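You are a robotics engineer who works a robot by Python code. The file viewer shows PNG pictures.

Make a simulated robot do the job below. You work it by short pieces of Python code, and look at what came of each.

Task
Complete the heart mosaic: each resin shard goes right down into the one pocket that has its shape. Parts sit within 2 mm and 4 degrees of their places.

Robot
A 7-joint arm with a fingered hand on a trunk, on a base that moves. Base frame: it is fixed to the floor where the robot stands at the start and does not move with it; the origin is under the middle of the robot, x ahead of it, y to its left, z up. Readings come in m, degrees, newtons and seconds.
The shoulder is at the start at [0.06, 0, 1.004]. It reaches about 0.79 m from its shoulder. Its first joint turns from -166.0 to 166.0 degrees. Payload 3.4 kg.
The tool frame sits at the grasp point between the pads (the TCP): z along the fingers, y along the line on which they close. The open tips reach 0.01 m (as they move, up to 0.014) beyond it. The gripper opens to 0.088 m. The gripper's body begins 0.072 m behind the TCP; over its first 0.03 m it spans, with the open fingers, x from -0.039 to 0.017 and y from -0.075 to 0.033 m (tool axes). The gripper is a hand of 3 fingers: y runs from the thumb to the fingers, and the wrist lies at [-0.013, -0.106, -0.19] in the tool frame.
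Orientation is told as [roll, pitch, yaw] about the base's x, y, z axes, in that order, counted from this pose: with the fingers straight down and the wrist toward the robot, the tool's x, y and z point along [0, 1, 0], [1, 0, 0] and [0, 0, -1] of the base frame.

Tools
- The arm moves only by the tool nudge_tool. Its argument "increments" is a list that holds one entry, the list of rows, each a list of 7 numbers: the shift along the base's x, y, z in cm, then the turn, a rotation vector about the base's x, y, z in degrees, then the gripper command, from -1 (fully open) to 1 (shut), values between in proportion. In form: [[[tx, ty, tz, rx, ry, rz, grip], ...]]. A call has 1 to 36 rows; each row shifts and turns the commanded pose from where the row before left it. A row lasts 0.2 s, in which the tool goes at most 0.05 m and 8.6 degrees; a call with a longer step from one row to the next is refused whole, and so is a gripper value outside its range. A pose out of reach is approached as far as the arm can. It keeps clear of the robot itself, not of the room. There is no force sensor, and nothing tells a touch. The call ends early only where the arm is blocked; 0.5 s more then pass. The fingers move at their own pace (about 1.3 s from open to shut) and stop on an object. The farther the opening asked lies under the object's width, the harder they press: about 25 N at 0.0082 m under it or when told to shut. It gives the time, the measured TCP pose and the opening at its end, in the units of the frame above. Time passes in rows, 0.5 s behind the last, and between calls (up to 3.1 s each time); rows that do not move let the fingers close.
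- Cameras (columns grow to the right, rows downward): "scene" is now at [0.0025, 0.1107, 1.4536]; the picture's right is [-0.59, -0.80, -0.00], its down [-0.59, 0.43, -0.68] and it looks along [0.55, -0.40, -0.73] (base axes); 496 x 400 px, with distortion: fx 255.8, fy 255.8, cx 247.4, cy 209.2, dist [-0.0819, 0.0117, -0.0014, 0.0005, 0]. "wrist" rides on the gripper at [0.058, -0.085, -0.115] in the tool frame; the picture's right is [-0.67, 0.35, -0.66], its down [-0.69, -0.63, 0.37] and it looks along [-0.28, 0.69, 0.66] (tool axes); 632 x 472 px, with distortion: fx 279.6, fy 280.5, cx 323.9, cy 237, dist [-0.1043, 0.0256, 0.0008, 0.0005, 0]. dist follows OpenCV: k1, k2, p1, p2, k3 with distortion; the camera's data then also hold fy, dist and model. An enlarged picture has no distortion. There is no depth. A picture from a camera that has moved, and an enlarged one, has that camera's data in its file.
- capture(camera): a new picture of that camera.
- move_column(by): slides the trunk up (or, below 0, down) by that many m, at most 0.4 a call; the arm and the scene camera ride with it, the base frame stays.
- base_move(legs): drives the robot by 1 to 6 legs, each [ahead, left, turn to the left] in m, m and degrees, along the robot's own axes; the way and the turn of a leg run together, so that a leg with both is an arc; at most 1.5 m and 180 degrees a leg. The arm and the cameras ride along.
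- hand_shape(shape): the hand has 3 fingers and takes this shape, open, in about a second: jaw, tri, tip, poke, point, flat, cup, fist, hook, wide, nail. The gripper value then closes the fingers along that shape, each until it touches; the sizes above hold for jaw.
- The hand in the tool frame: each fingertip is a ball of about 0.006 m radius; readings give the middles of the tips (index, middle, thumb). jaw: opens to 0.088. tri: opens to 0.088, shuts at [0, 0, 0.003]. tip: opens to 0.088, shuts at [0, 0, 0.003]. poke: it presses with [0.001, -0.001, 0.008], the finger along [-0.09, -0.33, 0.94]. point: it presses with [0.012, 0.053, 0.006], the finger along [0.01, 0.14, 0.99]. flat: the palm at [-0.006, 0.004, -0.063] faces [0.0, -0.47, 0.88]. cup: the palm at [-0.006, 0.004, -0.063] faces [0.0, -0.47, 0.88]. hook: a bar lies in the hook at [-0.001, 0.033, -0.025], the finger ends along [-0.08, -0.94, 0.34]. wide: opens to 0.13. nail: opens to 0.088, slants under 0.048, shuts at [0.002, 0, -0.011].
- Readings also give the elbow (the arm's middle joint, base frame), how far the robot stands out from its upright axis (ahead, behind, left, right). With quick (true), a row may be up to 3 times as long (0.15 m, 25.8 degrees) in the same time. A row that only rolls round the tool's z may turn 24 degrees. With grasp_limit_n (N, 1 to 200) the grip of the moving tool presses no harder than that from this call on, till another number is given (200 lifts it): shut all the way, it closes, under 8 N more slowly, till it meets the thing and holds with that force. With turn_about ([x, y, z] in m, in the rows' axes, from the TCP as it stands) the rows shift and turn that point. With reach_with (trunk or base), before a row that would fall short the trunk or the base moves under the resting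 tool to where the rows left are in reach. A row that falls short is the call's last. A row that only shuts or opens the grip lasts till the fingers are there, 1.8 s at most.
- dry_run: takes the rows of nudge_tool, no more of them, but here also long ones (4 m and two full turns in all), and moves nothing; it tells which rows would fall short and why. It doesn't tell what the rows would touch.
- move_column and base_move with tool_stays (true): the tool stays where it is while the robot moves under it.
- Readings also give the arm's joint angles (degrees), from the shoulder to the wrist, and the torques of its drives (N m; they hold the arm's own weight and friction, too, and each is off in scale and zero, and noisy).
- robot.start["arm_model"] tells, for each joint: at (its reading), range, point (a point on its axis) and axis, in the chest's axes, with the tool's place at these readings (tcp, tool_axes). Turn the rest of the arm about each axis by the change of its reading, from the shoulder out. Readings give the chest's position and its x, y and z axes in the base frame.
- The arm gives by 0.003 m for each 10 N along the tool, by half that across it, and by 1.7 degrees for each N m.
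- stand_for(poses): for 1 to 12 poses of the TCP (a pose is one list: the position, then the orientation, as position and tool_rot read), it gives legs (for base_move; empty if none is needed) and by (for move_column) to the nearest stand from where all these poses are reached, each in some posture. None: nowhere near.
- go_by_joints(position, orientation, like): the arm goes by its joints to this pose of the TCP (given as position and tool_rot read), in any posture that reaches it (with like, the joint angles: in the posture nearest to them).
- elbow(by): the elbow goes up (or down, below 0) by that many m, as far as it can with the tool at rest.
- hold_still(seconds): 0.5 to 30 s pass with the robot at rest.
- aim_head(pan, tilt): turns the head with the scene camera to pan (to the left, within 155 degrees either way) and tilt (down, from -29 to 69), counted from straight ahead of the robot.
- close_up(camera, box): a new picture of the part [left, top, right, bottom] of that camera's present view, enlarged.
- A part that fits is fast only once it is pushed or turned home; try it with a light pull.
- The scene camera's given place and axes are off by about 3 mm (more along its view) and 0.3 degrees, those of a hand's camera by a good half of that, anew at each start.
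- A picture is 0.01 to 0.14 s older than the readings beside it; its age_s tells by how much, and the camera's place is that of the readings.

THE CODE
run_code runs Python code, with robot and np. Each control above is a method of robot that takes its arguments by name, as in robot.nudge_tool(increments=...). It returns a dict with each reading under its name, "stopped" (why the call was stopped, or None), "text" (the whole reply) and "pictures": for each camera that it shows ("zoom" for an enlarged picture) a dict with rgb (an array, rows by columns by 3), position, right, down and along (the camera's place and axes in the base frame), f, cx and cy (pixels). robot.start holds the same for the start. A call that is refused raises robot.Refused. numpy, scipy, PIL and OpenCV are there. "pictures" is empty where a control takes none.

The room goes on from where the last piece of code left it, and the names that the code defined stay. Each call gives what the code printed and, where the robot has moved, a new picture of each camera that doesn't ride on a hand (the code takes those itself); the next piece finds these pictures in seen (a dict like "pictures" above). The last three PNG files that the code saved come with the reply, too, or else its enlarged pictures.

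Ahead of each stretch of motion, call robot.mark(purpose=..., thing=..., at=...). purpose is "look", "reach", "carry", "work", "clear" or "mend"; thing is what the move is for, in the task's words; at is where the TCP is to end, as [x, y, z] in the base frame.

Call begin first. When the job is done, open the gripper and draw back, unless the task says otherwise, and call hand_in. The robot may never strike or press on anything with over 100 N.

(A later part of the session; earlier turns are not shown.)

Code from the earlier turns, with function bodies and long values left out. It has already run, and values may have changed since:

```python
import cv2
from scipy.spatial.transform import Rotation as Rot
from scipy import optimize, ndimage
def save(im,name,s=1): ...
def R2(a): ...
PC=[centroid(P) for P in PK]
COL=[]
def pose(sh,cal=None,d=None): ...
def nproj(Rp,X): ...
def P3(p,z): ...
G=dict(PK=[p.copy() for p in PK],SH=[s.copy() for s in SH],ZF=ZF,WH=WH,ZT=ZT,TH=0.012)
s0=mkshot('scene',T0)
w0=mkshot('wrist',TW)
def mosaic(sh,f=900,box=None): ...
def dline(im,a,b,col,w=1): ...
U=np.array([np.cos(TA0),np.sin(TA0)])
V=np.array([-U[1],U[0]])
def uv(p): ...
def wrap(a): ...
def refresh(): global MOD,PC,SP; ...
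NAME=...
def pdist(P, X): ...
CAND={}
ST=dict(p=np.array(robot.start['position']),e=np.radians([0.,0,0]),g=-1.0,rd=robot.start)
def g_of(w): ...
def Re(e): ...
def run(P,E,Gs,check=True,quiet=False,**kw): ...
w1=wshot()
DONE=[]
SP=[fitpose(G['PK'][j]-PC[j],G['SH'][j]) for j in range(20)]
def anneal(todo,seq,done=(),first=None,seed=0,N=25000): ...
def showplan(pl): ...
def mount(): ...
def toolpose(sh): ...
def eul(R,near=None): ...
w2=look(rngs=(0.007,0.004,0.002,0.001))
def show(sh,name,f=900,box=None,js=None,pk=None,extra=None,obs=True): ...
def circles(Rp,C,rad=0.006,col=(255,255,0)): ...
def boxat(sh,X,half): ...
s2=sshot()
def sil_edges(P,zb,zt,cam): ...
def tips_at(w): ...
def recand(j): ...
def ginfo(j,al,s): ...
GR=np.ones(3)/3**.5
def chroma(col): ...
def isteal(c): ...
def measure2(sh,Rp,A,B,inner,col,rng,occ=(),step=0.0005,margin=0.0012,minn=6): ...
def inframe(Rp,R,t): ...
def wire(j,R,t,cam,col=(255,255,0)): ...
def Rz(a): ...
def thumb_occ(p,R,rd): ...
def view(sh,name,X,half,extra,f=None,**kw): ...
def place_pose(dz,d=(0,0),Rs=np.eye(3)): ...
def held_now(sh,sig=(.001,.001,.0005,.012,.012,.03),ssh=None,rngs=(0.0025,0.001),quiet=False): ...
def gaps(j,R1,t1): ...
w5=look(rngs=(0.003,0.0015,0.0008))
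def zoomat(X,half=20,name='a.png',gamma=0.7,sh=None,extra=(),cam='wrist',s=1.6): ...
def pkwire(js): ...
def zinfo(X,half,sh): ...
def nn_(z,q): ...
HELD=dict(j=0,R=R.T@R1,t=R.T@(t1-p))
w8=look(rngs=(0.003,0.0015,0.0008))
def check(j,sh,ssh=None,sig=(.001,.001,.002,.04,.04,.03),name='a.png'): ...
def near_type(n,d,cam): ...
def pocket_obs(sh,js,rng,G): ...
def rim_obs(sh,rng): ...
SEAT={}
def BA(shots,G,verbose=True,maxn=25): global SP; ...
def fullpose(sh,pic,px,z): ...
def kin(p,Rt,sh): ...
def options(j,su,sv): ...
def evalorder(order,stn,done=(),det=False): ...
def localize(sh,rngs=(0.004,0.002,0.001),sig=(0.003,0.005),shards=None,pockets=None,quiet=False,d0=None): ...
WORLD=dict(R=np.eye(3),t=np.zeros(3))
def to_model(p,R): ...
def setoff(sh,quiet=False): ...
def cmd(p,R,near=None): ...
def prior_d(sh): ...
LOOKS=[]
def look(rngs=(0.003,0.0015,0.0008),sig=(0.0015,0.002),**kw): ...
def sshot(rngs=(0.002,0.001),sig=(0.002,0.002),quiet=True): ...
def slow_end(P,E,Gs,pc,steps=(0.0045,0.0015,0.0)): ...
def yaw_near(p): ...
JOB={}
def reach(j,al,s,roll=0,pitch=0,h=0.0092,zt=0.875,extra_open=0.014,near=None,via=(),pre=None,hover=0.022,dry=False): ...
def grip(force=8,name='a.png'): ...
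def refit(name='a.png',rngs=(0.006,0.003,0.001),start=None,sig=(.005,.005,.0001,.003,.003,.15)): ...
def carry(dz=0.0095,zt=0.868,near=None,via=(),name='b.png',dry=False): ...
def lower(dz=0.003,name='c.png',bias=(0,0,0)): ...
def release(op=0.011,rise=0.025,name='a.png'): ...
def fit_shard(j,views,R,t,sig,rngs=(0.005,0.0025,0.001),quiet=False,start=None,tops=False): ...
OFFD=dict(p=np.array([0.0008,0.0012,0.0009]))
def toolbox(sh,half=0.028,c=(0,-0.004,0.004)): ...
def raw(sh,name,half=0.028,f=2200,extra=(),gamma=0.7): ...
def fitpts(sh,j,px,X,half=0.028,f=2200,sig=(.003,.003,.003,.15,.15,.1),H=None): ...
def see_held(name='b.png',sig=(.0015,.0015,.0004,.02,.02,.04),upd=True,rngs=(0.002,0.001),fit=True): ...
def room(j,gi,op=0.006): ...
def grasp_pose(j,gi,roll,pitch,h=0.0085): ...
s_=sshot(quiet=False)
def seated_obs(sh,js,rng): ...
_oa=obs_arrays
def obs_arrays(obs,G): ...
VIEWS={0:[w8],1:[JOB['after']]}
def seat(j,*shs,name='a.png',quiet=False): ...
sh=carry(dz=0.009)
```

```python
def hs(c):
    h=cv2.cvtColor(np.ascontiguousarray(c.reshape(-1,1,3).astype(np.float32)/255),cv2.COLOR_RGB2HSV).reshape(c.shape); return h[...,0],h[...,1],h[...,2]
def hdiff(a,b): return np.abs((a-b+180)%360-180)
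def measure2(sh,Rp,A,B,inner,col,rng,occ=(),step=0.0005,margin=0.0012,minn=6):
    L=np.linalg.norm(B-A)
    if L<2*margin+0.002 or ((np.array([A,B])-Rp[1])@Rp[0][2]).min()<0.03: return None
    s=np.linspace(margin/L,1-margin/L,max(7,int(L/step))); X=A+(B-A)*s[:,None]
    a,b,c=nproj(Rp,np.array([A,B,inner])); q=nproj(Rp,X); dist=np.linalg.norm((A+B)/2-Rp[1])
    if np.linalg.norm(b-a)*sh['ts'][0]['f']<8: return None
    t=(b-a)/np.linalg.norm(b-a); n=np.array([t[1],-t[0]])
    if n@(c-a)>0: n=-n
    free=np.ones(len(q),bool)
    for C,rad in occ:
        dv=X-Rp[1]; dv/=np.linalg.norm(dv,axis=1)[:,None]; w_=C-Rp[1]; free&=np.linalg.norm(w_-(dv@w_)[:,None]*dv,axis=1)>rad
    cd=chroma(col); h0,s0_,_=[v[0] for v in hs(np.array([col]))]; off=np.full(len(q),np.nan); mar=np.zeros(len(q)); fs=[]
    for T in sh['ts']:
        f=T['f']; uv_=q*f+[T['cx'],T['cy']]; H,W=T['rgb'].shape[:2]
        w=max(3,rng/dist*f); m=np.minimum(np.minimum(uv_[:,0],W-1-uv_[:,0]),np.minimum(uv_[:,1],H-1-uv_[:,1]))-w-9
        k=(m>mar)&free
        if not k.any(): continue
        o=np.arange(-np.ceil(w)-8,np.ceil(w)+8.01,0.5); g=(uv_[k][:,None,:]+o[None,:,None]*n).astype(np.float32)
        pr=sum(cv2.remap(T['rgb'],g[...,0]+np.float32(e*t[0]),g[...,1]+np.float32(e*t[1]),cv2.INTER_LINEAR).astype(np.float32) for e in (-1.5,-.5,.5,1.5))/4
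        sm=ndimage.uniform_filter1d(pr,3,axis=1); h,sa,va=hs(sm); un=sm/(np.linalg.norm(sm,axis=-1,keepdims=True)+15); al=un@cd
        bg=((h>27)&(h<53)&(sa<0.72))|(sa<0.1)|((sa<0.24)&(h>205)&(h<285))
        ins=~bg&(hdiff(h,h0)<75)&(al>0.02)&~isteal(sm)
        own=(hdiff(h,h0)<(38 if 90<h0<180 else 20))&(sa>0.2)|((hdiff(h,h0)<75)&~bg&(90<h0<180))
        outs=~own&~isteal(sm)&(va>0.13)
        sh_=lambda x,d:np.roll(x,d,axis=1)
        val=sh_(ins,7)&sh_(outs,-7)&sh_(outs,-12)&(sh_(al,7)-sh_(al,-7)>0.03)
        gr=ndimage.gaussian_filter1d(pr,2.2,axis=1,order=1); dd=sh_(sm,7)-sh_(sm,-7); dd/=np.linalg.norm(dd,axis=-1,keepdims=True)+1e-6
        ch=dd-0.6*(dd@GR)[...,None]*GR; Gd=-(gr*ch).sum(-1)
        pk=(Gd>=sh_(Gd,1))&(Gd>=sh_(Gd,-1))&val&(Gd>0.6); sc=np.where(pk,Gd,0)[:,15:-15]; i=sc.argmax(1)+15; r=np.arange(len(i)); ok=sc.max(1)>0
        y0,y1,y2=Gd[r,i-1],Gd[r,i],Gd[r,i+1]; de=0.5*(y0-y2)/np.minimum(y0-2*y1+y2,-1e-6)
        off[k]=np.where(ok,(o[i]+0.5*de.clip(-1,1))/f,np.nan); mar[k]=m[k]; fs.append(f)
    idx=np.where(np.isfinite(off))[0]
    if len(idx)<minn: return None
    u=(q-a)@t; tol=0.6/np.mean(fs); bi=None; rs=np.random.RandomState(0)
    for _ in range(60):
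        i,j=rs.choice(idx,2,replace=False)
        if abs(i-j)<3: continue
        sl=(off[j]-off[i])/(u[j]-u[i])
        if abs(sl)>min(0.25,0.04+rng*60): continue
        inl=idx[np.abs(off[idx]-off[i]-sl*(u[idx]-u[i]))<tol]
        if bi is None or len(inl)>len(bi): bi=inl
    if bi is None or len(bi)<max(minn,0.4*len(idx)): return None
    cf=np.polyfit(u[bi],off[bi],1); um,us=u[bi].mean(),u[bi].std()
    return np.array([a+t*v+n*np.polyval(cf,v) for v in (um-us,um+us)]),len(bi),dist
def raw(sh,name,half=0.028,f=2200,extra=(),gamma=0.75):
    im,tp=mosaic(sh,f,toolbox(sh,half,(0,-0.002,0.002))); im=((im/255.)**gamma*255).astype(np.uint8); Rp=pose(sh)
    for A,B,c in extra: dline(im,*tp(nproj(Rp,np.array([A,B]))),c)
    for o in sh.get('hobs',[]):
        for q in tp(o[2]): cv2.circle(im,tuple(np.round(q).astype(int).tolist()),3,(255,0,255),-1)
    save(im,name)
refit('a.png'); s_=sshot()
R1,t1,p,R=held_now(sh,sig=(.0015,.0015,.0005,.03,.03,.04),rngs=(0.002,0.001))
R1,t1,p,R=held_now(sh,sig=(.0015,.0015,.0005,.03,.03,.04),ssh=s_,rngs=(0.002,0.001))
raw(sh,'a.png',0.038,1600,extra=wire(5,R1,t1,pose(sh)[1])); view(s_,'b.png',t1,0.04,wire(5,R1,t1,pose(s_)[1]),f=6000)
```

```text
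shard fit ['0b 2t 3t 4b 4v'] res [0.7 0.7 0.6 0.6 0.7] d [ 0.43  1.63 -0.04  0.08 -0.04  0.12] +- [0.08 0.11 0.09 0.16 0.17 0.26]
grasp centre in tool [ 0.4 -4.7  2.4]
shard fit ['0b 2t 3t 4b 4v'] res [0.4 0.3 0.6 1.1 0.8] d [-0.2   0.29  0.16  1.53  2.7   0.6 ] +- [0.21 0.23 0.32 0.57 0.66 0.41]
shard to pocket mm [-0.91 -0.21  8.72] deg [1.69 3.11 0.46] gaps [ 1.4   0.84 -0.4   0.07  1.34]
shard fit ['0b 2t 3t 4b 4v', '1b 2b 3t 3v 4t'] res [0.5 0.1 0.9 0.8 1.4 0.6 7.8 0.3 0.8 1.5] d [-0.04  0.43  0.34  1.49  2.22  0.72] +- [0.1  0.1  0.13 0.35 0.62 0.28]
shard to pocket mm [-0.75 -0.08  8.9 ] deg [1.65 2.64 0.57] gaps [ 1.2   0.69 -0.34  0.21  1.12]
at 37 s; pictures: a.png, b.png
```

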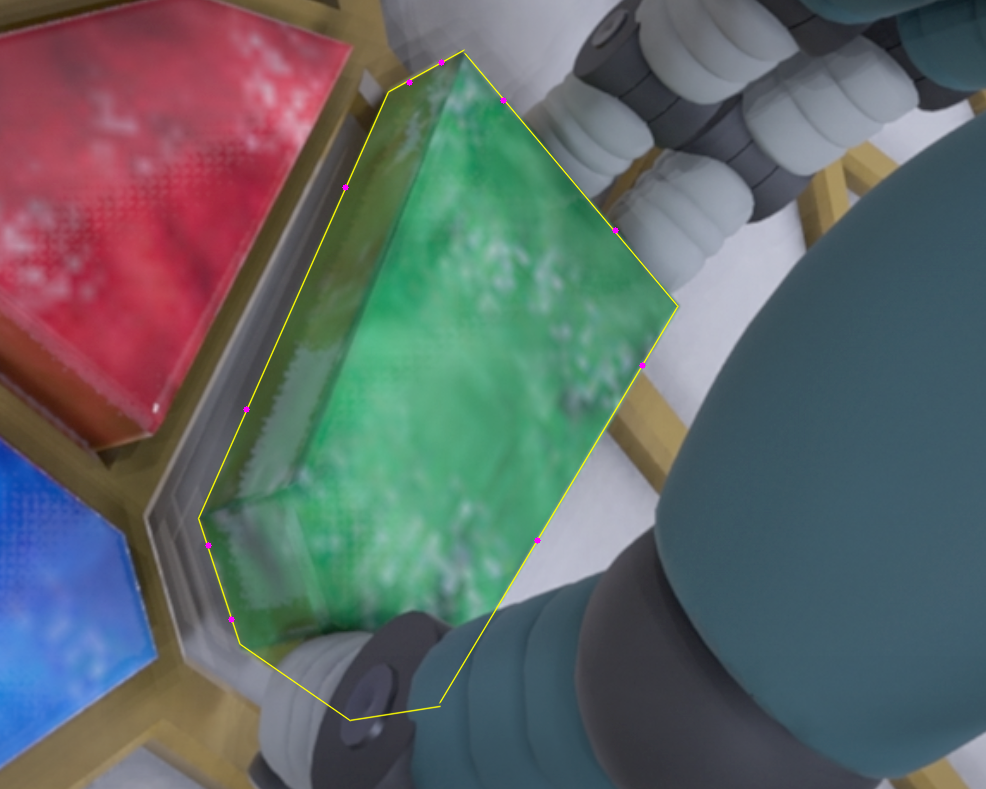

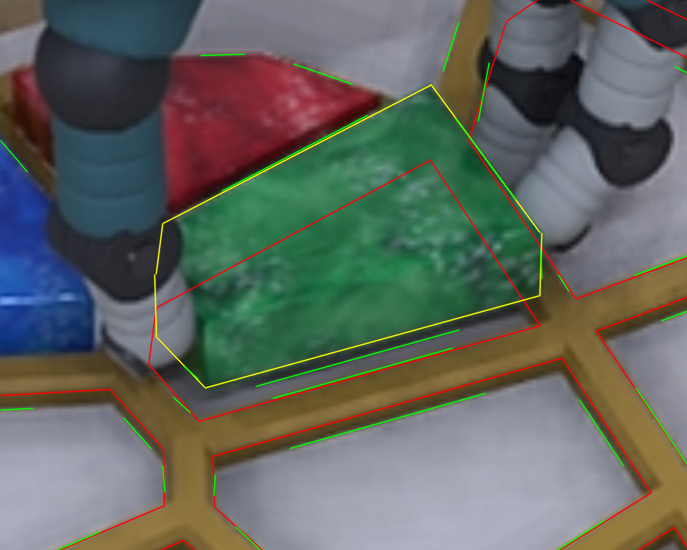

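```python
HELD.update(R=R.T@R1,t=R.T@(t1-p))
def lowest_dz(margin=0.0):
    j=HELD['j']; T=(np.array(ST['rd']['fingertips'])-HELD['t'])@HELD['R']; need=[]
    for t,rad in zip(T,(0.0058,0.0058,0.0068)):
        X=(t[:2]+PC[j])[None]; z=G['WT']+rad
        for k in DONE:
            d=pdist(SEAT[k],X)[0][0]+0.0005
            if d<rad: z=max(z,G['Z0']+G['TH']+np.sqrt(rad**2-d**2))
        need.append(z-t[2]+margin)
    print('tips over shard foot',(T[:,2]*1e3).round(1),'lowest dz',(np.array(need)*1e3).round(1)); return max(0.003,max(need))
dz=lowest_dz(-0.0007); sh=lower(dz)
```

```text
tips over shard foot [6.4 8.2 8.4] lowest dz [3.6 1.9 2.6]
loc: edges {'P': 47, 'R': 12, 'S': 45, 'D': 6} med 0.85 out 6 dp [-2.5 -2.3 -0.3] drot [-0.08  0.05  0.03] sd [0.04 0.03 0.02]
tool seen [ 0.4795 -0.2601  0.8308] [-97.3   -2.37  -1.2 ] off mm [-0.63 -1.84  1.26] deg [0.04 0.06 0.25]
as held: mm [0.41 0.43 4.07] deg [-0.05 -0.39  0.41] gaps [ 0.04  0.12  0.68  1.   -0.01]
shard fit ['0b 2t 3t 4b 4v'] res [0.9 0.5 0.7 3.4 0.4] d [ 0.53 -0.25  0.19  0.38 -1.63 -1.68] +- [0.2  0.22 0.3  0.55 0.59 0.42]
shard to pocket mm [0.94 0.19 4.26] deg [ 0.34 -2.01 -1.26] gaps [-0.48  0.18  0.93  0.55 -0.81]
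w 0.0467 tips over floor [10.5 11.7 12.4]
at 38 s; pictures: scene, c.png
```

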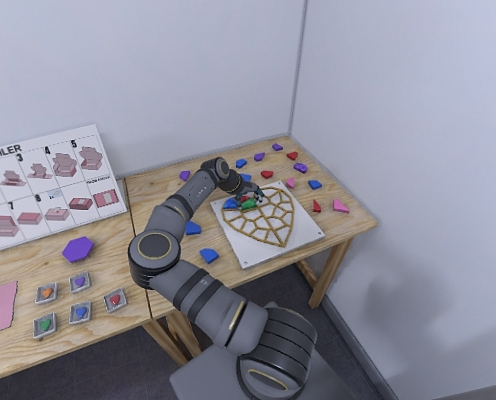

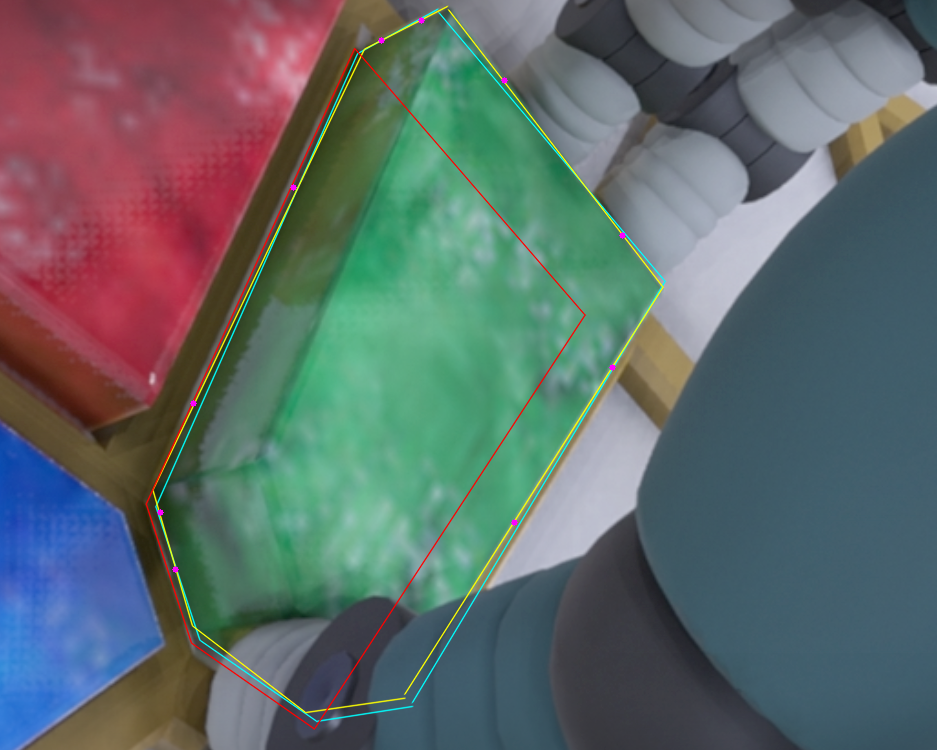

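```python
def release(op=0.013,rise=0.025,name='a.png'):
    j=HELD['j']; robot.mark(purpose='clear',thing=NAME[j]+' shard',at=(ST['p']+[0,0,rise]).round(4).tolist())
    p0=ST['p'].copy(); e0=ST['e'].copy(); g=g_of(ST['rd']['grip_width']+op)
    run([p0,p0+[0,0,0.004],p0+[0,0,0.6*rise],p0+[0,0,rise]],[e0]*4,[g]*4,quiet=True); DONE.append(j)
    sh=look(); setoff(sh); JOB['after']=sh; s_=sshot(); JOB['safter']=s_; seat(j,s_,sh,name=name)
    view(s_,'b.png',P3(PC[j],G['ZF']+0.008),0.05,wire(j,np.eye(3),P3(PC[j],G['ZF']+G['Z0']),pose(s_)[1]),f=5500,obs=False)
release()
```

```text
loc: edges {'P': 52, 'R': 12, 'S': 51, 'D': 6} med 0.88 out 9 dp [-3.2 -1.8  0.6] drot [0.   0.01 0.03] sd [0.04 0.04 0.02]
tool seen [ 0.4795 -0.2608  0.8554] [-97.31  -2.36  -1.19] off mm [-0.59 -2.49  0.89] deg [0.04 0.05 0.24]
shard fit ['0t 3t 4t', '2t 3t 4v'] res [0.9 0.3 0.5 0.2 0.2 0.1] d [ 0.12  0.42  0.38  0.19 -0.42  0.41] +- [0.1  0.11 0.17 0.72 0.73 0.34]
seat 5 corner heights [0.6 0.5 0.4 0.2 0.4] +-0.2 | flat fit [0.02 0.24] 0.2 deg edges 6 res med 0.5 max 1.9 min gap 0.34
at 40 s; pictures: scene, a.png, b.png
```

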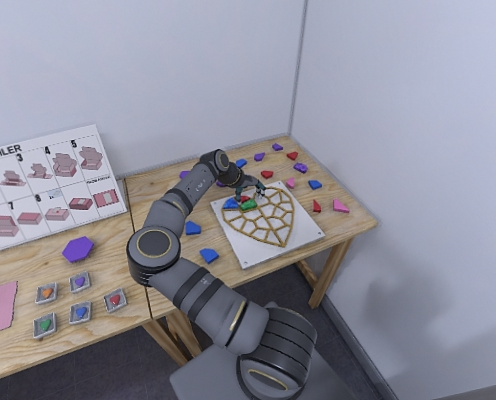

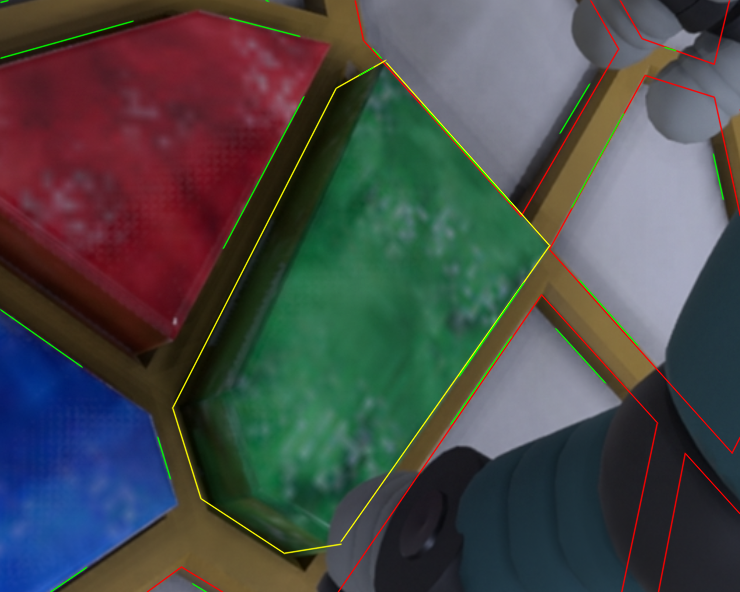

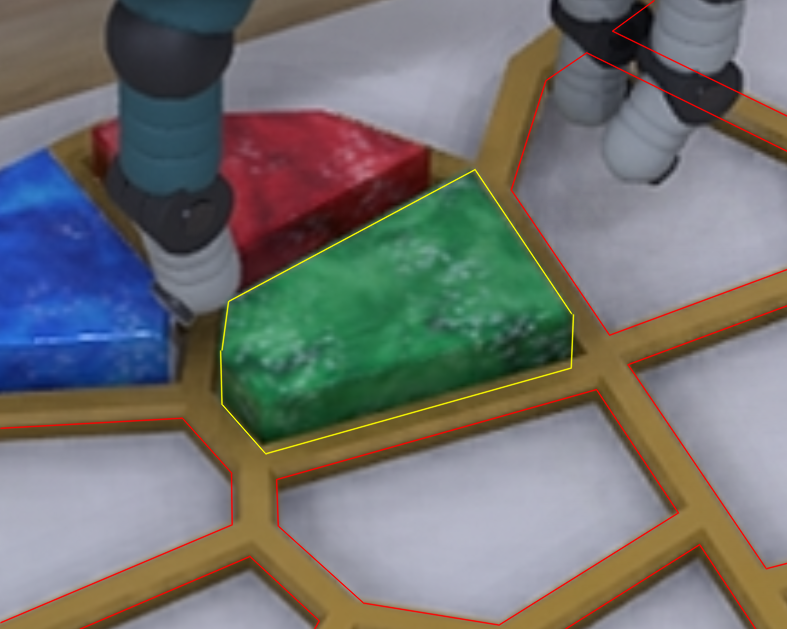

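```python
G['Z0']=0.0009
print(len(LOOKS)); SHOTS=[s0,s2,w0,w1,w2,w5,w8]+[LOOKS[k] for k in (0,2,6,7,9,11)]
O_,r_=BA(SHOTS,G)
for j in range(20): recand(j)
STN={'A':(0.059,0.012),'B1':(0.15,-0.10),'B2':(0.15,-0.22)}
OPT={k:[options(j,*v) for j in range(20)] for k,v in STN.items()}
todo=[j for j in range(20) if j not in DONE]
for seq in (('A','B2'),('A','B2','B1')):
    pls=sorted((anneal(todo,seq,DONE,seed=s,N=20000) for s in range(4)),key=lambda p:p[0]); print(seq,[round(p[0]) for p in pls]); showplan(pls[0])
```

```text
12
it 7 scene [ 3.18  1.69 -0.73 -0.05 -0.3  -0.16] wrist [ 0.54 -0.14  1.31 -0.04 -0.07 -0.18]
ZF WH ZT TH CL BV CW WT [814.98   3.06 802.04  12.41   0.61   0.23   1.19   4.84] +- [0.6  0.03 0.61 0.03 0.01 0.02 0.02 0.02] size 0.207
0 scene 255 med 0.34 out 8 [ 0.21  0.07 -0.04  0.   -0.   -0.  ]
1 scene 199 med 0.34 out 9 [ 0.14  0.12  0.01 -0.   -0.01 -0.  ]
2 wrist 224 med 0.48 out 8 [-0.41  0.51 -0.   -0.03 -0.01  0.01]
3 wrist 184 med 0.44 out 6 [ 0.19 -0.39  0.1  -0.08 -0.06  0.03]
4 wrist 26 med 0.33 out 0 [ 0.47 -0.71  1.14 -0.06 -0.01  0.05]
5 wrist 64 med 0.43 out 3 [ 0.58 -0.95  0.67  0.    0.   -0.01]
6 wrist 64 med 0.49 out 3 [-0.52  0.02  0.57 -0.02  0.01  0.  ]
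7 wrist 19 med 0.73 out 2 [ 0.38 -0.01 -0.04 -0.02  0.02 -0.03]
8 wrist 78 med 0.5 out 5 [ 0.02  0.42  0.77  0.04  0.05 -0.05]
9 wrist 85 med 0.45 out 5 [ 0.44 -0.14  0.17  0.04  0.05 -0.11]
10 wrist 139 med 0.42 out 7 [ 0.25  0.86  0.78  0.1  -0.02 -0.04]
11 wrist 105 med 0.41 out 6 [ 0.65 -0.85 -1.05  0.05 -0.06  0.05]
12 wrist 115 med 0.44 out 4 [ 1.32  0.33  0.53 -0.04  0.01  0.03]
('A', 'B2') [166, 167, 167, 167]
total 166.4
19 A cost 9.5 ((18,), ()) viol 0 i120 place -126 pick -74 s0 a23 w35 roll 0 pitch 0
16 A cost 4.6 ((18,), (11,)) viol 0 i20 place 20 pick -25 s2 a12 w36 roll -8 pitch 0
9 B2 cost 15.4 ((11,), (4,)) viol 0 i19 place 9 pick 4 s2 a22 w35 roll -20 pitch 0
4 B2 cost 2.0 ((8,), ()) viol 0 i8 place 59 pick -44 s2 a7 w54 roll 0 pitch 0
7 B2 cost 3.6 ((), (6,)) viol 0 i44 place 54 pick 42 s6 a6 w24 roll 0 pitch 0
18 B2 cost 17.2 ((14,), ()) viol 0 i39 place 147 pick -30 s-4 a21 w46 roll 0 pitch 0
6 B2 cost 0.6 ((12,), (2,)) viol 0 i8 place 2 pick -17 s4 a1 w36 roll 0 pitch 0
2 B2 cost 6.0 ((3,), ()) viol 0 i180 place -72 pick 17 s-6 a13 w45 roll -8 pitch 0
12 B2 cost 8.9 ((), (13,)) viol 0 i20 place 81 pick -65 s0 a21 w36 roll 0 pitch 0
13 B2 cost 13.8 ((17,), (10,)) viol 0 i61 place 27 pick -92 s-4 a11 w30 roll 28 pitch 0
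14 B2 cost 11.6 ((15,), (11,)) viol 0 i37 place 72 pick 38 s0 a5 w33 roll -14 pitch -4
17 B2 cost 10.7 ((15,), ()) viol 0 i164 place -117 pick -114 s-6 a20 w25 roll 0 pitch 0
11 B2 cost 5.7 ((8,), ()) viol 0 i132 place 122 pick -74 s-2 a9 w49 roll 8 pitch 0
8 B2 cost 16.6 ((9,), (10,)) viol 1 i166 place -99 pick 16 s0 a11 w53 roll -14 pitch 0
10 B2 cost 9.7 ((15,), (3,)) viol 0 i153 place -26 pick 46 s2 a16 w51 roll -14 pitch 0
15 B2 cost 14.0 ((17,), (14,)) viol 2 i69 place 77 pick 91 s0 a5 w37 roll 0 pitch 0
3 B2 cost 16.5 ((6,), (5,)) viol 2 i52 place 72 pick -64 s8 a8 w44 roll 0 pitch 0
('A', 'B2', 'B1') [154, 154, 154, 154]
total 154.2
7 B2 cost 3.6 ((), (6,)) viol 0 i44 place 54 pick 42 s6 a6 w24 roll 0 pitch 0
6 B2 cost 0.6 ((12,), (2,)) viol 0 i8 place 2 pick -17 s4 a1 w36 roll 0 pitch 0
18 B2 cost 12.6 ((16,), (19,)) viol 0 i64 place -122 pick 59 s0 a23 w31 roll 0 pitch 0
9 B2 cost 15.4 ((11,), (4,)) viol 0 i19 place 9 pick 4 s2 a22 w35 roll -20 pitch 0
12 B2 cost 8.9 ((), (13,)) viol 0 i20 place 81 pick -65 s0 a21 w36 roll 0 pitch 0
16 B2 cost 5.3 ((), (14,)) viol 0 i246 place -57 pick -103 s2 a9 w36 roll -14 pitch 0
4 B2 cost 2.0 ((8,), ()) viol 0 i8 place 59 pick -44 s2 a7 w54 roll 0 pitch 0
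13 B2 cost 13.8 ((17,), (10,)) viol 0 i61 place 27 pick -92 s-4 a11 w30 roll 28 pitch 0
2 B2 cost 6.0 ((3,), ()) viol 0 i180 place -72 pick 17 s-6 a13 w45 roll -8 pitch 0
14 B1 cost 5.4 ((15,), (11,)) viol 0 i33 place 68 pick 35 s2 a8 w33 roll -14 pitch 0
11 B1 cost 7.6 ((8,), ()) viol 0 i132 place 122 pick -74 s-2 a9 w49 roll 8 pitch 0
19 B1 cost 10.8 ((15,), ()) viol 0 i82 place -167 pick -116 s0 a20 w34 roll 0 pitch 0
8 B1 cost 15.8 ((9,), (10,)) viol 1 i166 place -99 pick 16 s0 a11 w53 roll -14 pitch 0
17 B1 cost 9.2 ((15,), ()) viol 0 i164 place -117 pick -114 s-6 a20 w25 roll 0 pitch 0
10 B1 cost 4.2 ((15,), (3,)) viol 0 i180 place -14 pick 58 s6 a4 w48 roll 8 pitch 0
15 B1 cost 15.9 ((17,), (14,)) viol 2 i69 place 77 pick 91 s0 a5 w37 roll 0 pitch 0
3 B1 cost 17.1 ((6,), (5,)) viol 2 i47 place 68 pick -67 s8 a8 w44 roll 0 pitch 0
at 40 s; pictures: none, as the robot has not moved
```

```python
for j in range(20):
    K=CAND[j]; k=K['e']>0.0026; CAND[j]={a:b[k] for a,b in K.items()}
OPT={k:[options(j,*v) for j in range(20)] for k,v in STN.items()}
pls=sorted((anneal(todo,('A','B2'),DONE,seed=s,N=25000) for s in range(6)),key=lambda p:p[0]); print([round(p[0]) for p in pls]); showplan(pls[0])
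def listopt(j,s):
    K=CAND[j]; print(j,s,[(k,v[0],'al%d s%d a%d e%d r%d p%d'%(np.degrees(wrap(K['al'][v[1]])),K['s'][v[1]]*1e3,K['a'][v[1]],K['e'][v[1]]*1e3,v[2],v[3])) for k,v in sorted(OPT[s][j].items(),key=lambda t:t[1][0])[:5]])
for j in (16,19,18,10,7,17,15,4): listopt(j,'A'); listopt(j,'B2')
```

```text
[168, 168, 168, 168, 168, 168]
total 167.6
7 B2 cost 3.6 ((), (6,)) viol 0 i38 place 54 pick 42 s6 a6 w24 roll 0 pitch 0
18 B2 cost 12.6 ((16,), (19,)) viol 0 i57 place -122 pick 59 s0 a23 w31 roll 0 pitch 0
16 B2 cost 5.3 ((), (14,)) viol 0 i201 place -57 pick -103 s2 a9 w36 roll -14 pitch 0
6 B2 cost 0.6 ((12,), (2,)) viol 0 i6 place 2 pick -17 s4 a1 w36 roll 0 pitch 0
12 B2 cost 8.9 ((), (13,)) viol 0 i16 place 81 pick -65 s0 a21 w36 roll 0 pitch 0
9 B2 cost 15.4 ((11,), (4,)) viol 0 i19 place 9 pick 4 s2 a22 w35 roll -20 pitch 0
2 B2 cost 6.0 ((3,), ()) viol 0 i152 place -72 pick 17 s-6 a13 w45 roll -8 pitch 0
13 B2 cost 13.8 ((17,), (10,)) viol 0 i57 place 27 pick -92 s-4 a11 w30 roll 28 pitch 0
4 B2 cost 2.0 ((8,), ()) viol 0 i6 place 59 pick -44 s2 a7 w54 roll 0 pitch 0
14 B2 cost 11.6 ((15,), (11,)) viol 0 i28 place 72 pick 38 s0 a5 w33 roll -14 pitch -4
11 B2 cost 5.7 ((8,), ()) viol 0 i119 place 122 pick -74 s-2 a9 w49 roll 8 pitch 0
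8 B2 cost 16.6 ((9,), (10,)) viol 1 i129 place -99 pick 16 s0 a11 w53 roll -14 pitch 0
19 B2 cost 14.6 ((15,), ()) viol 0 i74 place -167 pick -116 s0 a20 w34 roll 0 pitch 0
10 B2 cost 9.7 ((15,), (3,)) viol 0 i128 place -26 pick 46 s2 a16 w51 roll -14 pitch 0
3 B2 cost 16.5 ((6,), (5,)) viol 2 i35 place 72 pick -64 s8 a8 w44 roll 0 pitch 0
17 B2 cost 10.7 ((15,), ()) viol 0 i152 place -117 pick -114 s-6 a20 w25 roll 0 pitch 0
15 B2 cost 14.0 ((17,), (14,)) viol 2 i62 place 77 pick 91 s0 a5 w37 roll 0 pitch 0
16 A [(((18,), (11,)), 4.6, 'al20 s2 a12 e7 r-8 p0'), (((), (14,)), 4.6, 'al-48 s-6 a6 e4 r8 p0')]
16 B2 [(((), (14,)), 5.3, 'al-57 s2 a9 e6 r-14 p0'), (((11,), (18,)), 19.8, 'al-155 s0 a12 e4 r8 p0')]
19 A [(((18,), ()), 9.5, 'al-126 s0 a23 e6 r0 p0'), (((15,), ()), 9.9, 'al-167 s0 a20 e8 r0 p0')]
19 B2 [(((15,), ()), 14.6, 'al-167 s0 a20 e8 r0 p0'), (((18,), ()), 16.4, 'al-126 s0 a23 e6 r-14 p0'), (((17,), (18,)), 22.0, 'al102 s-6 a24 e5 r14 p0')]
18 A [(((19,), ()), 18.9, 'al102 s8 a24 e5 r14 p0'), (((19,), (16,)), 22.7, 'al57 s-4 a23 e6 r28 p0'), (((14,), ()), 23.4, 'al144 s-6 a23 e2 r0 p0')]
18 B2 [(((16,), (19,)), 12.6, 'al-122 s0 a23 e7 r0 p0'), (((19,), ()), 13.7, 'al102 s8 a24 e5 r0 p0'), (((19,), (16,)), 16.4, 'al57 s-4 a23 e6 r14 p0'), (((), (19,)), 17.0, 'al-78 s2 a24 e4 r-14 p0'), (((14,), ()), 18.4, 'al144 s-6 a23 e2 r0 p0')]
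10 A [(((15,), (3,)), 2.0, 'al-14 s6 a4 e5 r0 p0'), (((8,), (13,)), 8.7, 'al-122 s0 a22 e10 r0 p0'), (((13,), (3,)), 9.7, 'al11 s-2 a22 e5 r0 p0'), (((3,), (13,)), 13.7, 'al-167 s4 a22 e6 r0 p0'), (((13,), (8,)), 15.4, 'al57 s6 a22 e6 r0 p0')]
10 B2 [(((15,), (3,)), 9.7, 'al-26 s2 a16 e6 r-14 p0'), (((13,), (3,)), 10.6, 'al11 s-2 a22 e5 r8 p0'), (((8,), (13,)), 11.1, 'al-122 s0 a22 e10 r0 p0'), (((13,), (8,)), 11.2, 'al57 s4 a22 e4 r0 p0'), (((6,), (8,)), 15.4, 'al96 s-4 a18 e4 r-8 p0')]
7 A [(((6,), ()), 6.2, 'al-108 s-2 a17 e4 r0 p0'), (((), (6,)), 6.7, 'al50 s6 a9 e6 r-8 p0')]
7 B2 [(((), (6,)), 3.6, 'al54 s6 a6 e5 r0 p0'), (((6,), ()), 7.5, 'al-108 s-2 a17 e4 r0 p0')]
17 A [(((15,), ()), 11.2, 'al-117 s-6 a20 e6 r14 p0'), (((), (13,)), 14.6, 'al27 s-2 a15 e5 r-28 p0'), (((13,), ()), 20.7, 'al-144 s0 a20 e5 r28 p0')]
17 B2 [(((), (13,)), 7.0, 'al29 s-4 a14 e6 r8 p0'), (((15,), ()), 10.7, 'al-117 s-6 a20 e6 r0 p0'), (((13,), ()), 10.8, 'al-149 s0 a14 e7 r0 p0'), (((), (15,)), 16.5, 'al63 s12 a20 e2 r0 p0')]
15 A [(((14,), (17,)), 1.9, 'al-99 s-4 a3 e5 r0 p0'), (((14, 18), (17,)), 4.9, 'al-90 s-8 a12 e5 r0 p0'), (((17,), (14,)), 5.7, 'al77 s0 a5 e7 r0 p0'), (((17,), (14, 18)), 7.8, 'al81 s8 a3 e8 r0 p0'), (((14,), (13, 17)), 9.8, 'al-78 s0 a24 e4 r0 p0')]
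15 B2 [(((17,), (14,)), 2.0, 'al77 s0 a5 e7 r0 p0'), (((17,), (14, 18)), 3.7, 'al84 s6 a6 e8 r0 p0'), (((14,), (17,)), 5.4, 'al-99 s-4 a3 e5 r0 p0'), (((14, 18), (17,)), 8.6, 'al-90 s-8 a12 e5 r-8 p0'), (((14,), (13, 17)), 13.4, 'al-78 s0 a24 e4 r-8 p0')]
4 A [(((8,), ()), 2.6, 'al59 s2 a7 e4 r0 p0'), (((5,), ()), 4.5, 'al77 s-4 a10 e4 r0 p0'), (((9,), (0,)), 22.2, 'al-9 s-4 a23 e16 r28 p0')]
4 B2 [(((8,), ()), 2.0, 'al59 s2 a7 e4 r0 p0'), (((5,), ()), 3.1, 'al77 s-4 a10 e4 r0 p0'), (((0,), (9,)), 9.9, 'al158 s0 a14 e8 r0 p0'), (((9,), (0,)), 25.6, 'al-6 s-2 a26 e12 r28 p0')]
at 40 s; pictures: none, as the robot has not moved
```

```python
robot.mark(purpose='reach',thing='far shards',at=ST['p'].round(4).tolist())
d=R2(np.radians(5.9))@(0.05*U-0.22*V); print(d)
before=dict(ST['rd'])
r=robot.base_move(legs=[[float(d[0]),float(d[1]),-11.8]],tool_stays=True); print(r['text']); ST['rd']=r
r=robot.aim_head(pan=-14,tilt=54); print(r['text']); ST['rd']=r
```

```text
[ 0.02712078 -0.22397425]
t: 45.4
position: [0.4809, -0.2618, 0.8556]
tool_rot: [-2.4, -1.2, -98.0]
grip_width: 0.0597
shape: jaw
fingertips: [[0.0047, 0.0359, 0.0034], [-0.01, 0.0359, 0.0043], [-0.0005, -0.0371, 0.0019]]
joint angles: [-75.5, 78.7, -88.0, 94.2, 42.1, 75.9, 72.4]
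joint torques: [0.08, -6.72, -8.63, -0.37, -0.4, -0.14, 0.01]
elbow: [0.2064, -0.026, 1.0548]
trunk travel left (down, up): [-0.476, 0.114]
robot x, y, heading: [0.0024, -0.2268, -12.1]
stands out: [0.55, 0.266, 0.305, 0.264]
chest position: [0.0017, -0.2237, 1.0026]
chest axes: [[0.9772, -0.2122, 0.0003], [0.2122, 0.9772, -0.001], [-0.0001, 0.001, 1.0]]
head pan, tilt: [-36.5, 47.0]
t: 46.6
position: [0.4809, -0.2617, 0.8555]
tool_rot: [-2.4, -1.2, -98.0]
grip_width: 0.0597
shape: jaw
fingertips: [[0.0047, 0.0359, 0.0034], [-0.01, 0.0359, 0.0043], [-0.0005, -0.0371, 0.0019]]
joint angles: [-75.5, 78.7, -88.0, 94.3, 42.1, 75.9, 72.4]
joint torques: [-0.13, -6.43, -8.59, -0.54, -0.43, -0.11, 0.05]
elbow: [0.2064, -0.026, 1.0548]
trunk travel left (down, up): [-0.476, 0.114]
robot x, y, heading: [0.0023, -0.2267, -12.1]
stands out: [0.55, 0.266, 0.305, 0.264]
chest position: [0.0018, -0.2234, 1.0026]
chest axes: [[0.9772, -0.2121, 0.0002], [0.2121, 0.9772, -0.0011], [0.0, 0.0012, 1.0]]
head pan, tilt: [-14.1, 54.0]
at 47 s; pictures: scene
```

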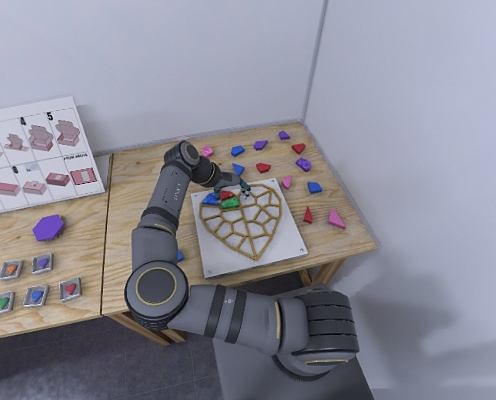

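```python
def relocate(rngs=(0.008,0.005,0.002,0.001)):
    s_=sshot(rngs=rngs,sig=(0.01,0.012),quiet=False)
    R1,p1=pose(s_); R0_,p0_=pose(s_,None,np.zeros(6)); Rw=R1.T@R0_; a=Rot.from_matrix(Rw).as_rotvec()[2]
    WORLD['R']=Rz(a); c=P3(PC[10],G['ZF']); creading=Rw.T@(c-p1)+p0_; WORLD['t']=c-WORLD['R']@creading
    print('world yaw %.2f'%np.degrees(a),'shift at heart mm',((c-creading)*1e3).round(1),'tilt',np.degrees(Rot.from_matrix(Rw).as_rotvec()[:2]).round(2)); return s_
s_=relocate()
sh=look(rngs=(0.004,0.002,0.0008),sig=(0.004,0.004)); setoff(sh)
ch=WORLD['R']@np.array(ST['rd']['chest position'])+WORLD['t']; print('chest uv',uv(ch).round(4),'robot uv',uv(WORLD['R']@P3(ST['rd']['robot x, y, heading'][:2],0)+WORLD['t']).round(4))
z=robot.close_up(camera='scene',box=[180,230,400,400])['pictures']['zoom']; save(z['rgb'],'a.png',2.4); ZC=z
show(s_,'b.png',1300)
```

```text
loc: edges {'P': 83, 'R': 14, 'S': 84, 'D': 7} med 0.37 out 1 dp [-0.3  0.1 -0.1] drot [-0.02  0.   -0.  ] sd [0.3  0.27 0.17]
world yaw -0.00 shift at heart mm [-0.3 -0.1 -0.1] tilt [-0.02  0.  ]
loc: edges {'P': 55, 'R': 12, 'S': 50, 'D': 8} med 0.59 out 4 dp [-0.6 -1.   0.4] drot [ 0.02 -0.01  0.  ] sd [0.04 0.03 0.02]
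tool seen [ 0.4803 -0.2623  0.8549] [-98.05  -2.36  -1.08] off mm [ 0.55 -3.86  0.48] deg [ 0.15  0.04 -0.51]
chest uv [ 0.0471 -0.2185] robot uv [ 0.0483 -0.2216]
at 47 s; pictures: a.png, b.png
```

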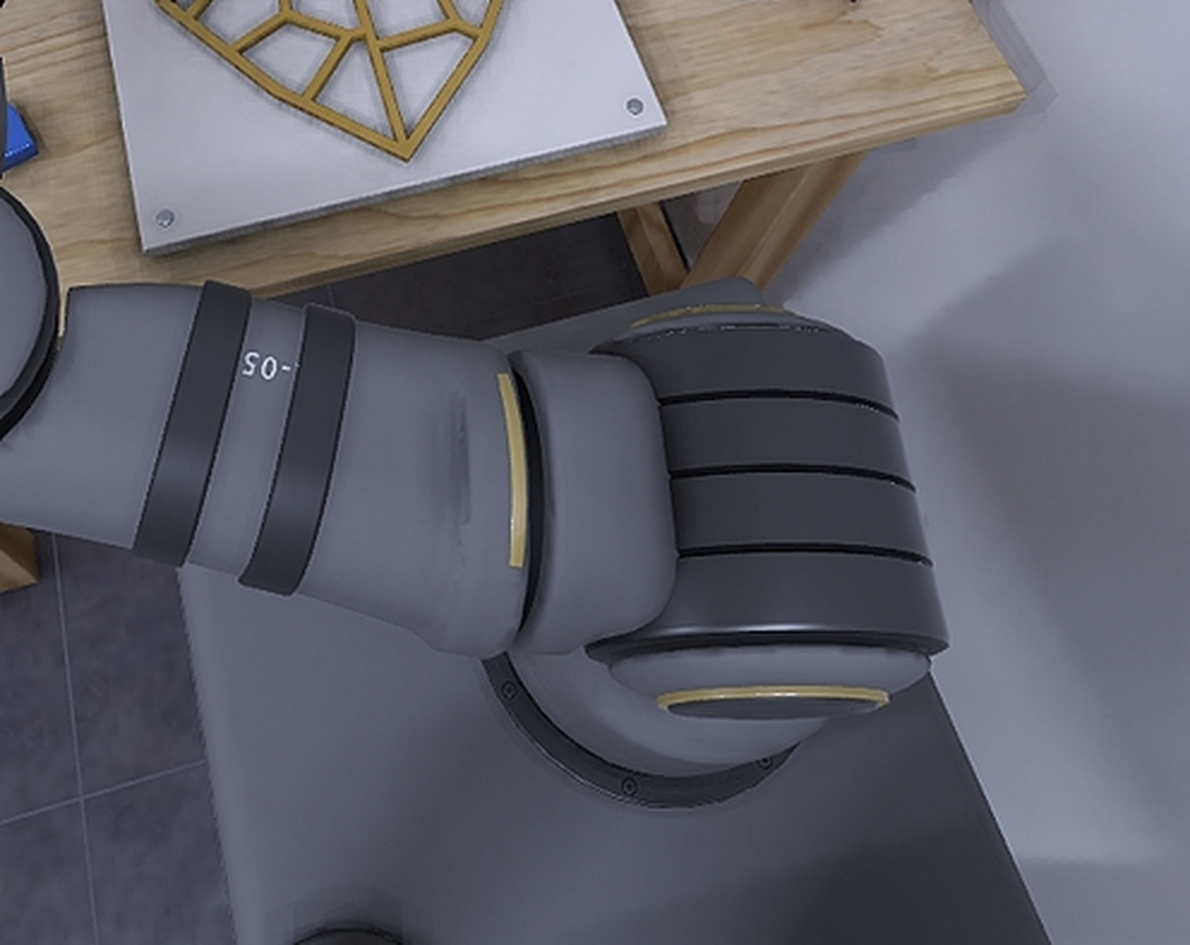

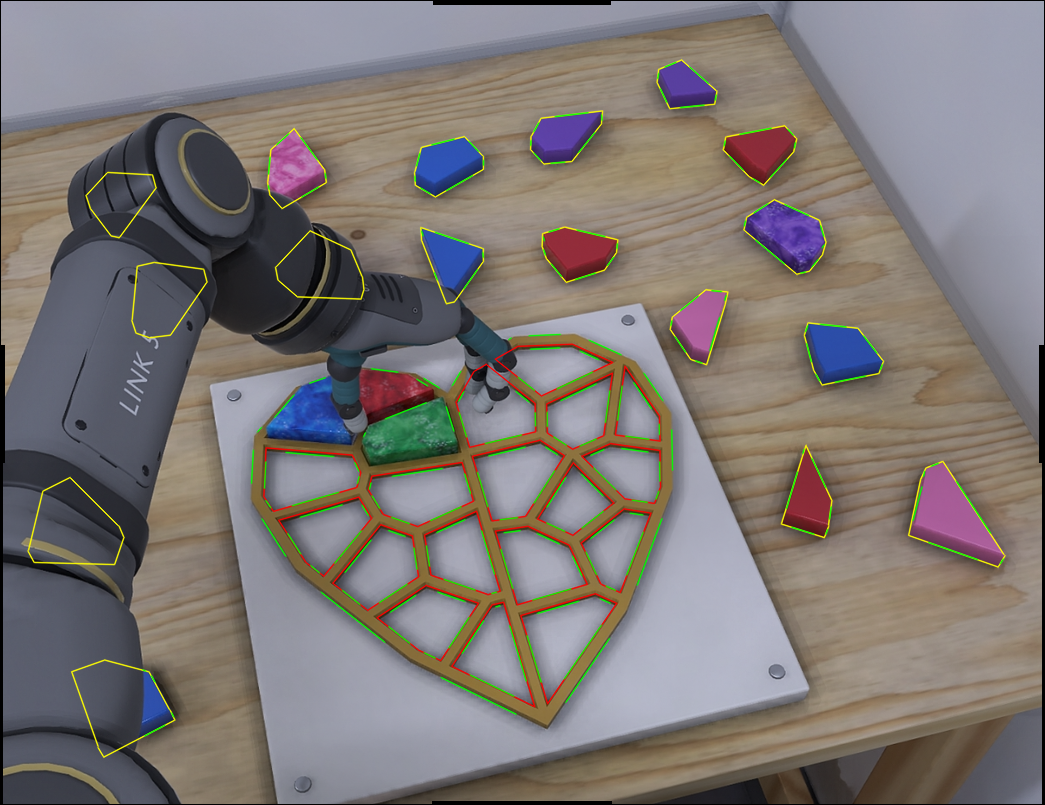

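```python
WORLD.update(R=np.eye(3),t=np.zeros(3))
ST['e']=ST['e']+np.radians([-0.7,0,0]); ST['p']=ST['p']+[0.0008,-0.0014,-0.0003]
print('table edge u',uv(fullpose(s_,ZC,np.array([[230,290],[1022,92]])/2.4,G['ZT'])).round(3).tolist(),'trunk front',[uv(fullpose(s_,ZC,np.array([[490,342],[745,278]])/2.4,z)).round(3).tolist() for z in (0.835,0.85)])
STN={'B0':(0.108,-0.219),'B2':(0.153,-0.219)}
OPT={k:[options(j,*v) for j in range(20)] for k,v in STN.items()}
pls=sorted((anneal(todo,('B0','B2'),DONE,seed=s,N=25000) for s in range(6)),key=lambda p:p[0]); print([round(p[0]) for p in pls]); showplan(pls[0])
for j in (18,16,19,7,17,4,12,10): listopt(j,'B0')
```

```text
table edge u [[0.289, -0.077], [0.286, -0.525]] trunk front [[[0.222, -0.19], [0.22, -0.318]], [[0.218, -0.187], [0.216, -0.312]]]
[159, 159, 159, 159, 159, 159]
total 158.9
18 B0 cost 13.0 ((16,), (19,)) viol 0 i48 place -126 pick 56 s0 a23 w31 roll 0 pitch 0
10 B0 cost 2.7 ((15,), (3,)) viol 0 i151 place -14 pick 58 s6 a4 w48 roll 0 pitch 0
7 B0 cost 3.4 ((), (6,)) viol 0 i38 place 54 pick 42 s6 a6 w24 roll 0 pitch 0
19 B0 cost 14.6 ((15,), ()) viol 0 i74 place -167 pick -116 s0 a20 w34 roll 0 pitch 0
9 B0 cost 10.6 ((11,), (4,)) viol 0 i30 place 11 pick 7 s2 a19 w35 roll -20 pitch 0
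15 B0 cost 2.2 ((17,), (14,)) viol 0 i70 place 81 pick 94 s0 a3 w37 roll 0 pitch 0
16 B0 cost 3.3 ((), (14,)) viol 0 i201 place -57 pick -103 s2 a9 w36 roll -8 pitch 0
17 B0 cost 4.8 ((), (13,)) viol 0 i34 place 29 pick 32 s-4 a14 w24 roll 0 pitch 0
6 B2 cost 0.8 ((12,), (2,)) viol 0 i5 place 2 pick -17 s2 a1 w36 roll 0 pitch 0
2 B2 cost 5.4 ((3,), ()) viol 0 i152 place -72 pick 17 s-6 a13 w45 roll -8 pitch 0
4 B2 cost 2.0 ((8,), ()) viol 0 i6 place 59 pick -44 s2 a7 w54 roll 0 pitch 0
14 B2 cost 21.0 ((15,), (11,)) viol 1 i31 place 75 pick 41 s-2 a2 w32 roll -14 pitch -4
12 B2 cost 9.0 ((), (13,)) viol 0 i16 place 81 pick -65 s0 a21 w36 roll 0 pitch 0
13 B2 cost 25.3 ((17,), (10,)) viol 2 i57 place 27 pick -92 s-4 a11 w30 roll 28 pitch 0
3 B2 cost 16.5 ((6,), (5,)) viol 2 i35 place 72 pick -64 s8 a8 w44 roll 0 pitch 0
11 B2 cost 5.7 ((8,), ()) viol 0 i119 place 122 pick -74 s-2 a9 w49 roll 8 pitch 0
8 B2 cost 18.6 ((9,), (10,)) viol 2 i129 place -99 pick 16 s0 a11 w53 roll -14 pitch 0
18 B0 [(((16,), (19,)), 13.0, 'al-126 s0 a23 e8 r0 p0'), (((19,), ()), 13.2, 'al102 s8 a24 e5 r0 p0'), (((19,), (16,)), 14.7, 'al57 s-4 a23 e6 r14 p0'), (((14,), ()), 18.7, 'al144 s-6 a23 e2 r0 p0'), (((), (19,)), 24.5, 'al-78 s0 a24 e6 r-28 p0')]
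16 B0 [(((), (14,)), 3.3, 'al-57 s2 a9 e6 r-8 p0'), (((11,), (18,)), 24.2, 'al-147 s0 a21 e8 r8 p0')]
19 B0 [(((18,), ()), 12.5, 'al-126 s0 a23 e6 r-8 p0'), (((15,), ()), 14.6, 'al-167 s0 a20 e8 r0 p0'), (((17,), (18,)), 22.6, 'al102 s-6 a24 e5 r14 p0')]
7 B0 [(((), (6,)), 3.4, 'al54 s6 a6 e5 r0 p0'), (((6,), ()), 7.6, 'al-108 s-2 a17 e4 r0 p0')]
17 B0 [(((), (13,)), 4.8, 'al29 s-4 a14 e6 r0 p0'), (((15,), ()), 10.8, 'al-117 s-6 a20 e6 r0 p0'), (((13,), ()), 11.0, 'al-149 s0 a14 e7 r0 p0'), (((), (15,)), 16.3, 'al63 s12 a20 e2 r0 p0')]
4 B0 [(((8,), ()), 2.0, 'al59 s2 a7 e4 r0 p0'), (((5,), ()), 3.2, 'al77 s-4 a10 e4 r0 p0'), (((0,), (9,)), 11.0, 'al158 s0 a14 e8 r-8 p0')]
12 B0 [(((), (13,)), 8.9, 'al81 s0 a21 e5 r0 p0'), (((7,), (13,)), 13.7, 'al122 s-6 a21 e6 r0 p0')]
10 B0 [(((15,), (3,)), 2.7, 'al-14 s6 a4 e5 r0 p0'), (((13,), (3,)), 8.4, 'al11 s-2 a22 e5 r0 p0'), (((8,), (13,)), 10.9, 'al-122 s0 a22 e10 r0 p0'), (((13,), (8,)), 11.4, 'al57 s4 a22 e4 r0 p0'), (((3,), (13,)), 18.9, 'al-167 s4 a22 e6 r0 p0')]
at 47 s; pictures: none, as the robot has not moved
```

```python
OFFD['p']=np.array([0.0003,0.0,0.001])
gi=ginfo(18,234,0.0); room(18,gi)
sh=reach(18,234,0.0,h=0.008); print(ST['rd']['elbow'])
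view(sh,'a.png',toolpose(sh)[0]-[0,0,0.02],0.06,[],f=1000)
```

```text
tip centres to seated shards ['126.9(5)', '139.2(5)', '154.5(5)'] | to things on the table ['36', '36', '37']
grasp 18 w 32.0 [-20.  24.  24.] [ 8.7 30.8 15.5] skew -6.2
yaw -98 -> 57
loc: edges {'P': 10, 'R': 3, 'S': 38, 'D': 9} med 0.92 out 1 dp [-0.8  0.4 -1.2] drot [-0.   -0.07 -0.04] sd [0.04 0.05 0.03]
tool seen [ 0.6175 -0.3491  0.8358] [56.98 -0.13  0.16] off mm [-0.34 -3.71  1.42] deg [-0.21 -0.02  0.08]
q [0.9, 62.8, -20.9, 48.0, 58.2, 73.2, -98.3] trunk [-0.476, 0.114]
shard fit ['0t 1t 2b 2v 3b'] res [0.7 0.7 0.8 0.7 0.2] d [ 0.03  0.01  0.   -0.   -0.   -0.12] +- [0.08 0.07 0.1  0.06 0.06 0.2 ]
[0.2944, -0.3043, 1.0944]
at 53 s; pictures: scene, a.png
```

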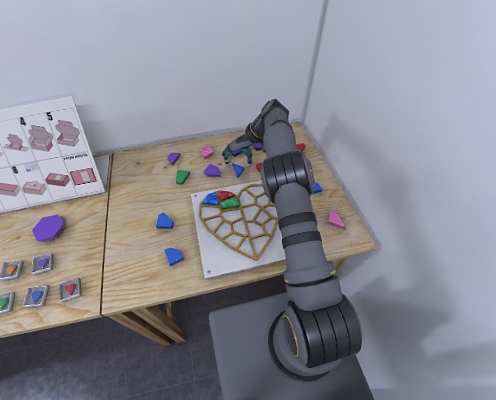

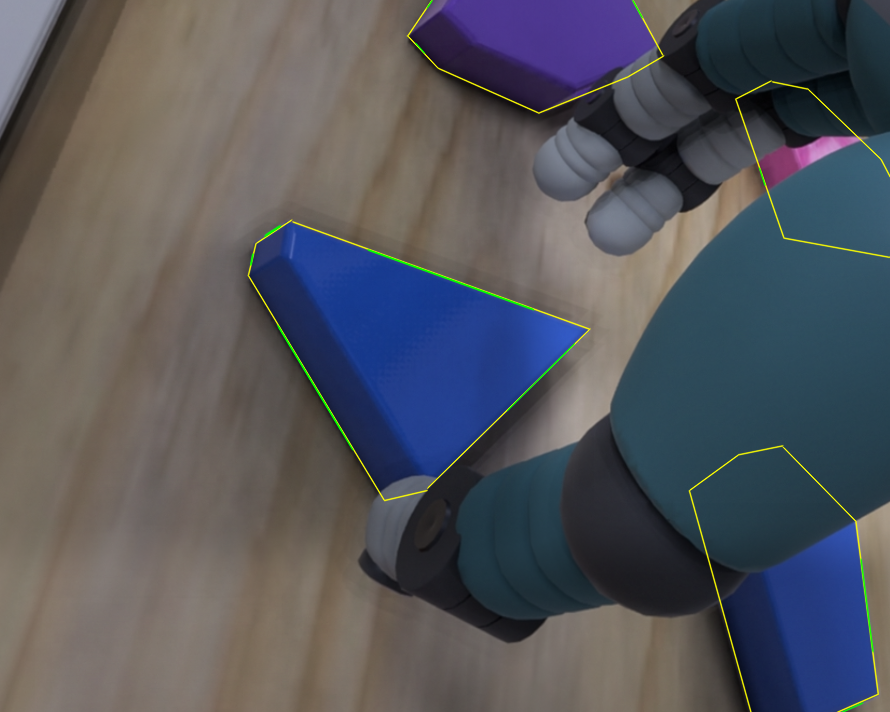

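```python
def held_wire(sh,col=(255,255,0)):
    p,R=toolpose(sh); return wire(HELD['j'],R@HELD['R'],p+R@HELD['t'],pose(sh)[1],col)
def refit(name='a.png',rngs=(0.006,0.003,0.001),start=None,sig=(.005,.005,.0001,.003,.003,.15)):
    j=JOB['j']; sh=JOB['grip']; p,R=toolpose(sh); Rs=Rz(SP[j][2])
    if start is None: start=np.r_[Rs.T@R@[0,-0.002,0]*[1,1,0],0,0,0]
    R1,t1,inf=fit_shard(j,[(sh,pose(sh),thumb_occ(p,R,sh['rd']))],Rs,P3(SP[j][:2],G['ZT']),sig,rngs,start=start)
    HELD.update(j=j,R=R.T@R1,t=R.T@(t1-p)); print('grasp centre in tool',((HELD['R']@P3(JOB['gi']['c'],0.009)+HELD['t'])*1e3).round(1))
    raw(sh,name,0.038,1600,extra=held_wire(sh))
grip(force=6)
```

```text
loc: edges {'P': 5, 'R': 2, 'S': 27, 'D': 5} med 1.02 out 1 dp [-0.1  0.7 -0.9] drot [0.06 0.02 0.01] sd [0.07 0.06 0.04]
tool seen [ 0.6187 -0.3444  0.8136] [57.   -0.17  0.16] off mm [ 0.22 -2.67  1.68] deg [-0.44 -0.08  0.19]
w 0.0234 miss mm [0.6 1.  0.3] tip heights [8.3 8.9 8.6] [[0.0061, 0.0108, 0.0033], [-0.0099, 0.0198, 0.0027], [0.0001, -0.023, 0.0031]]
shard fit ['1t 2b 2v 3b'] res [1.2 1.1 0.6 0.2] d [-3.98  2.3  -0.   -0.01  0.02  4.41] +- [0.1  0.11 0.1  0.17 0.17 0.29]
grasp centre in tool [-4.8 -3.8  2.6]
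at 56 s; pictures: scene, a.png
```

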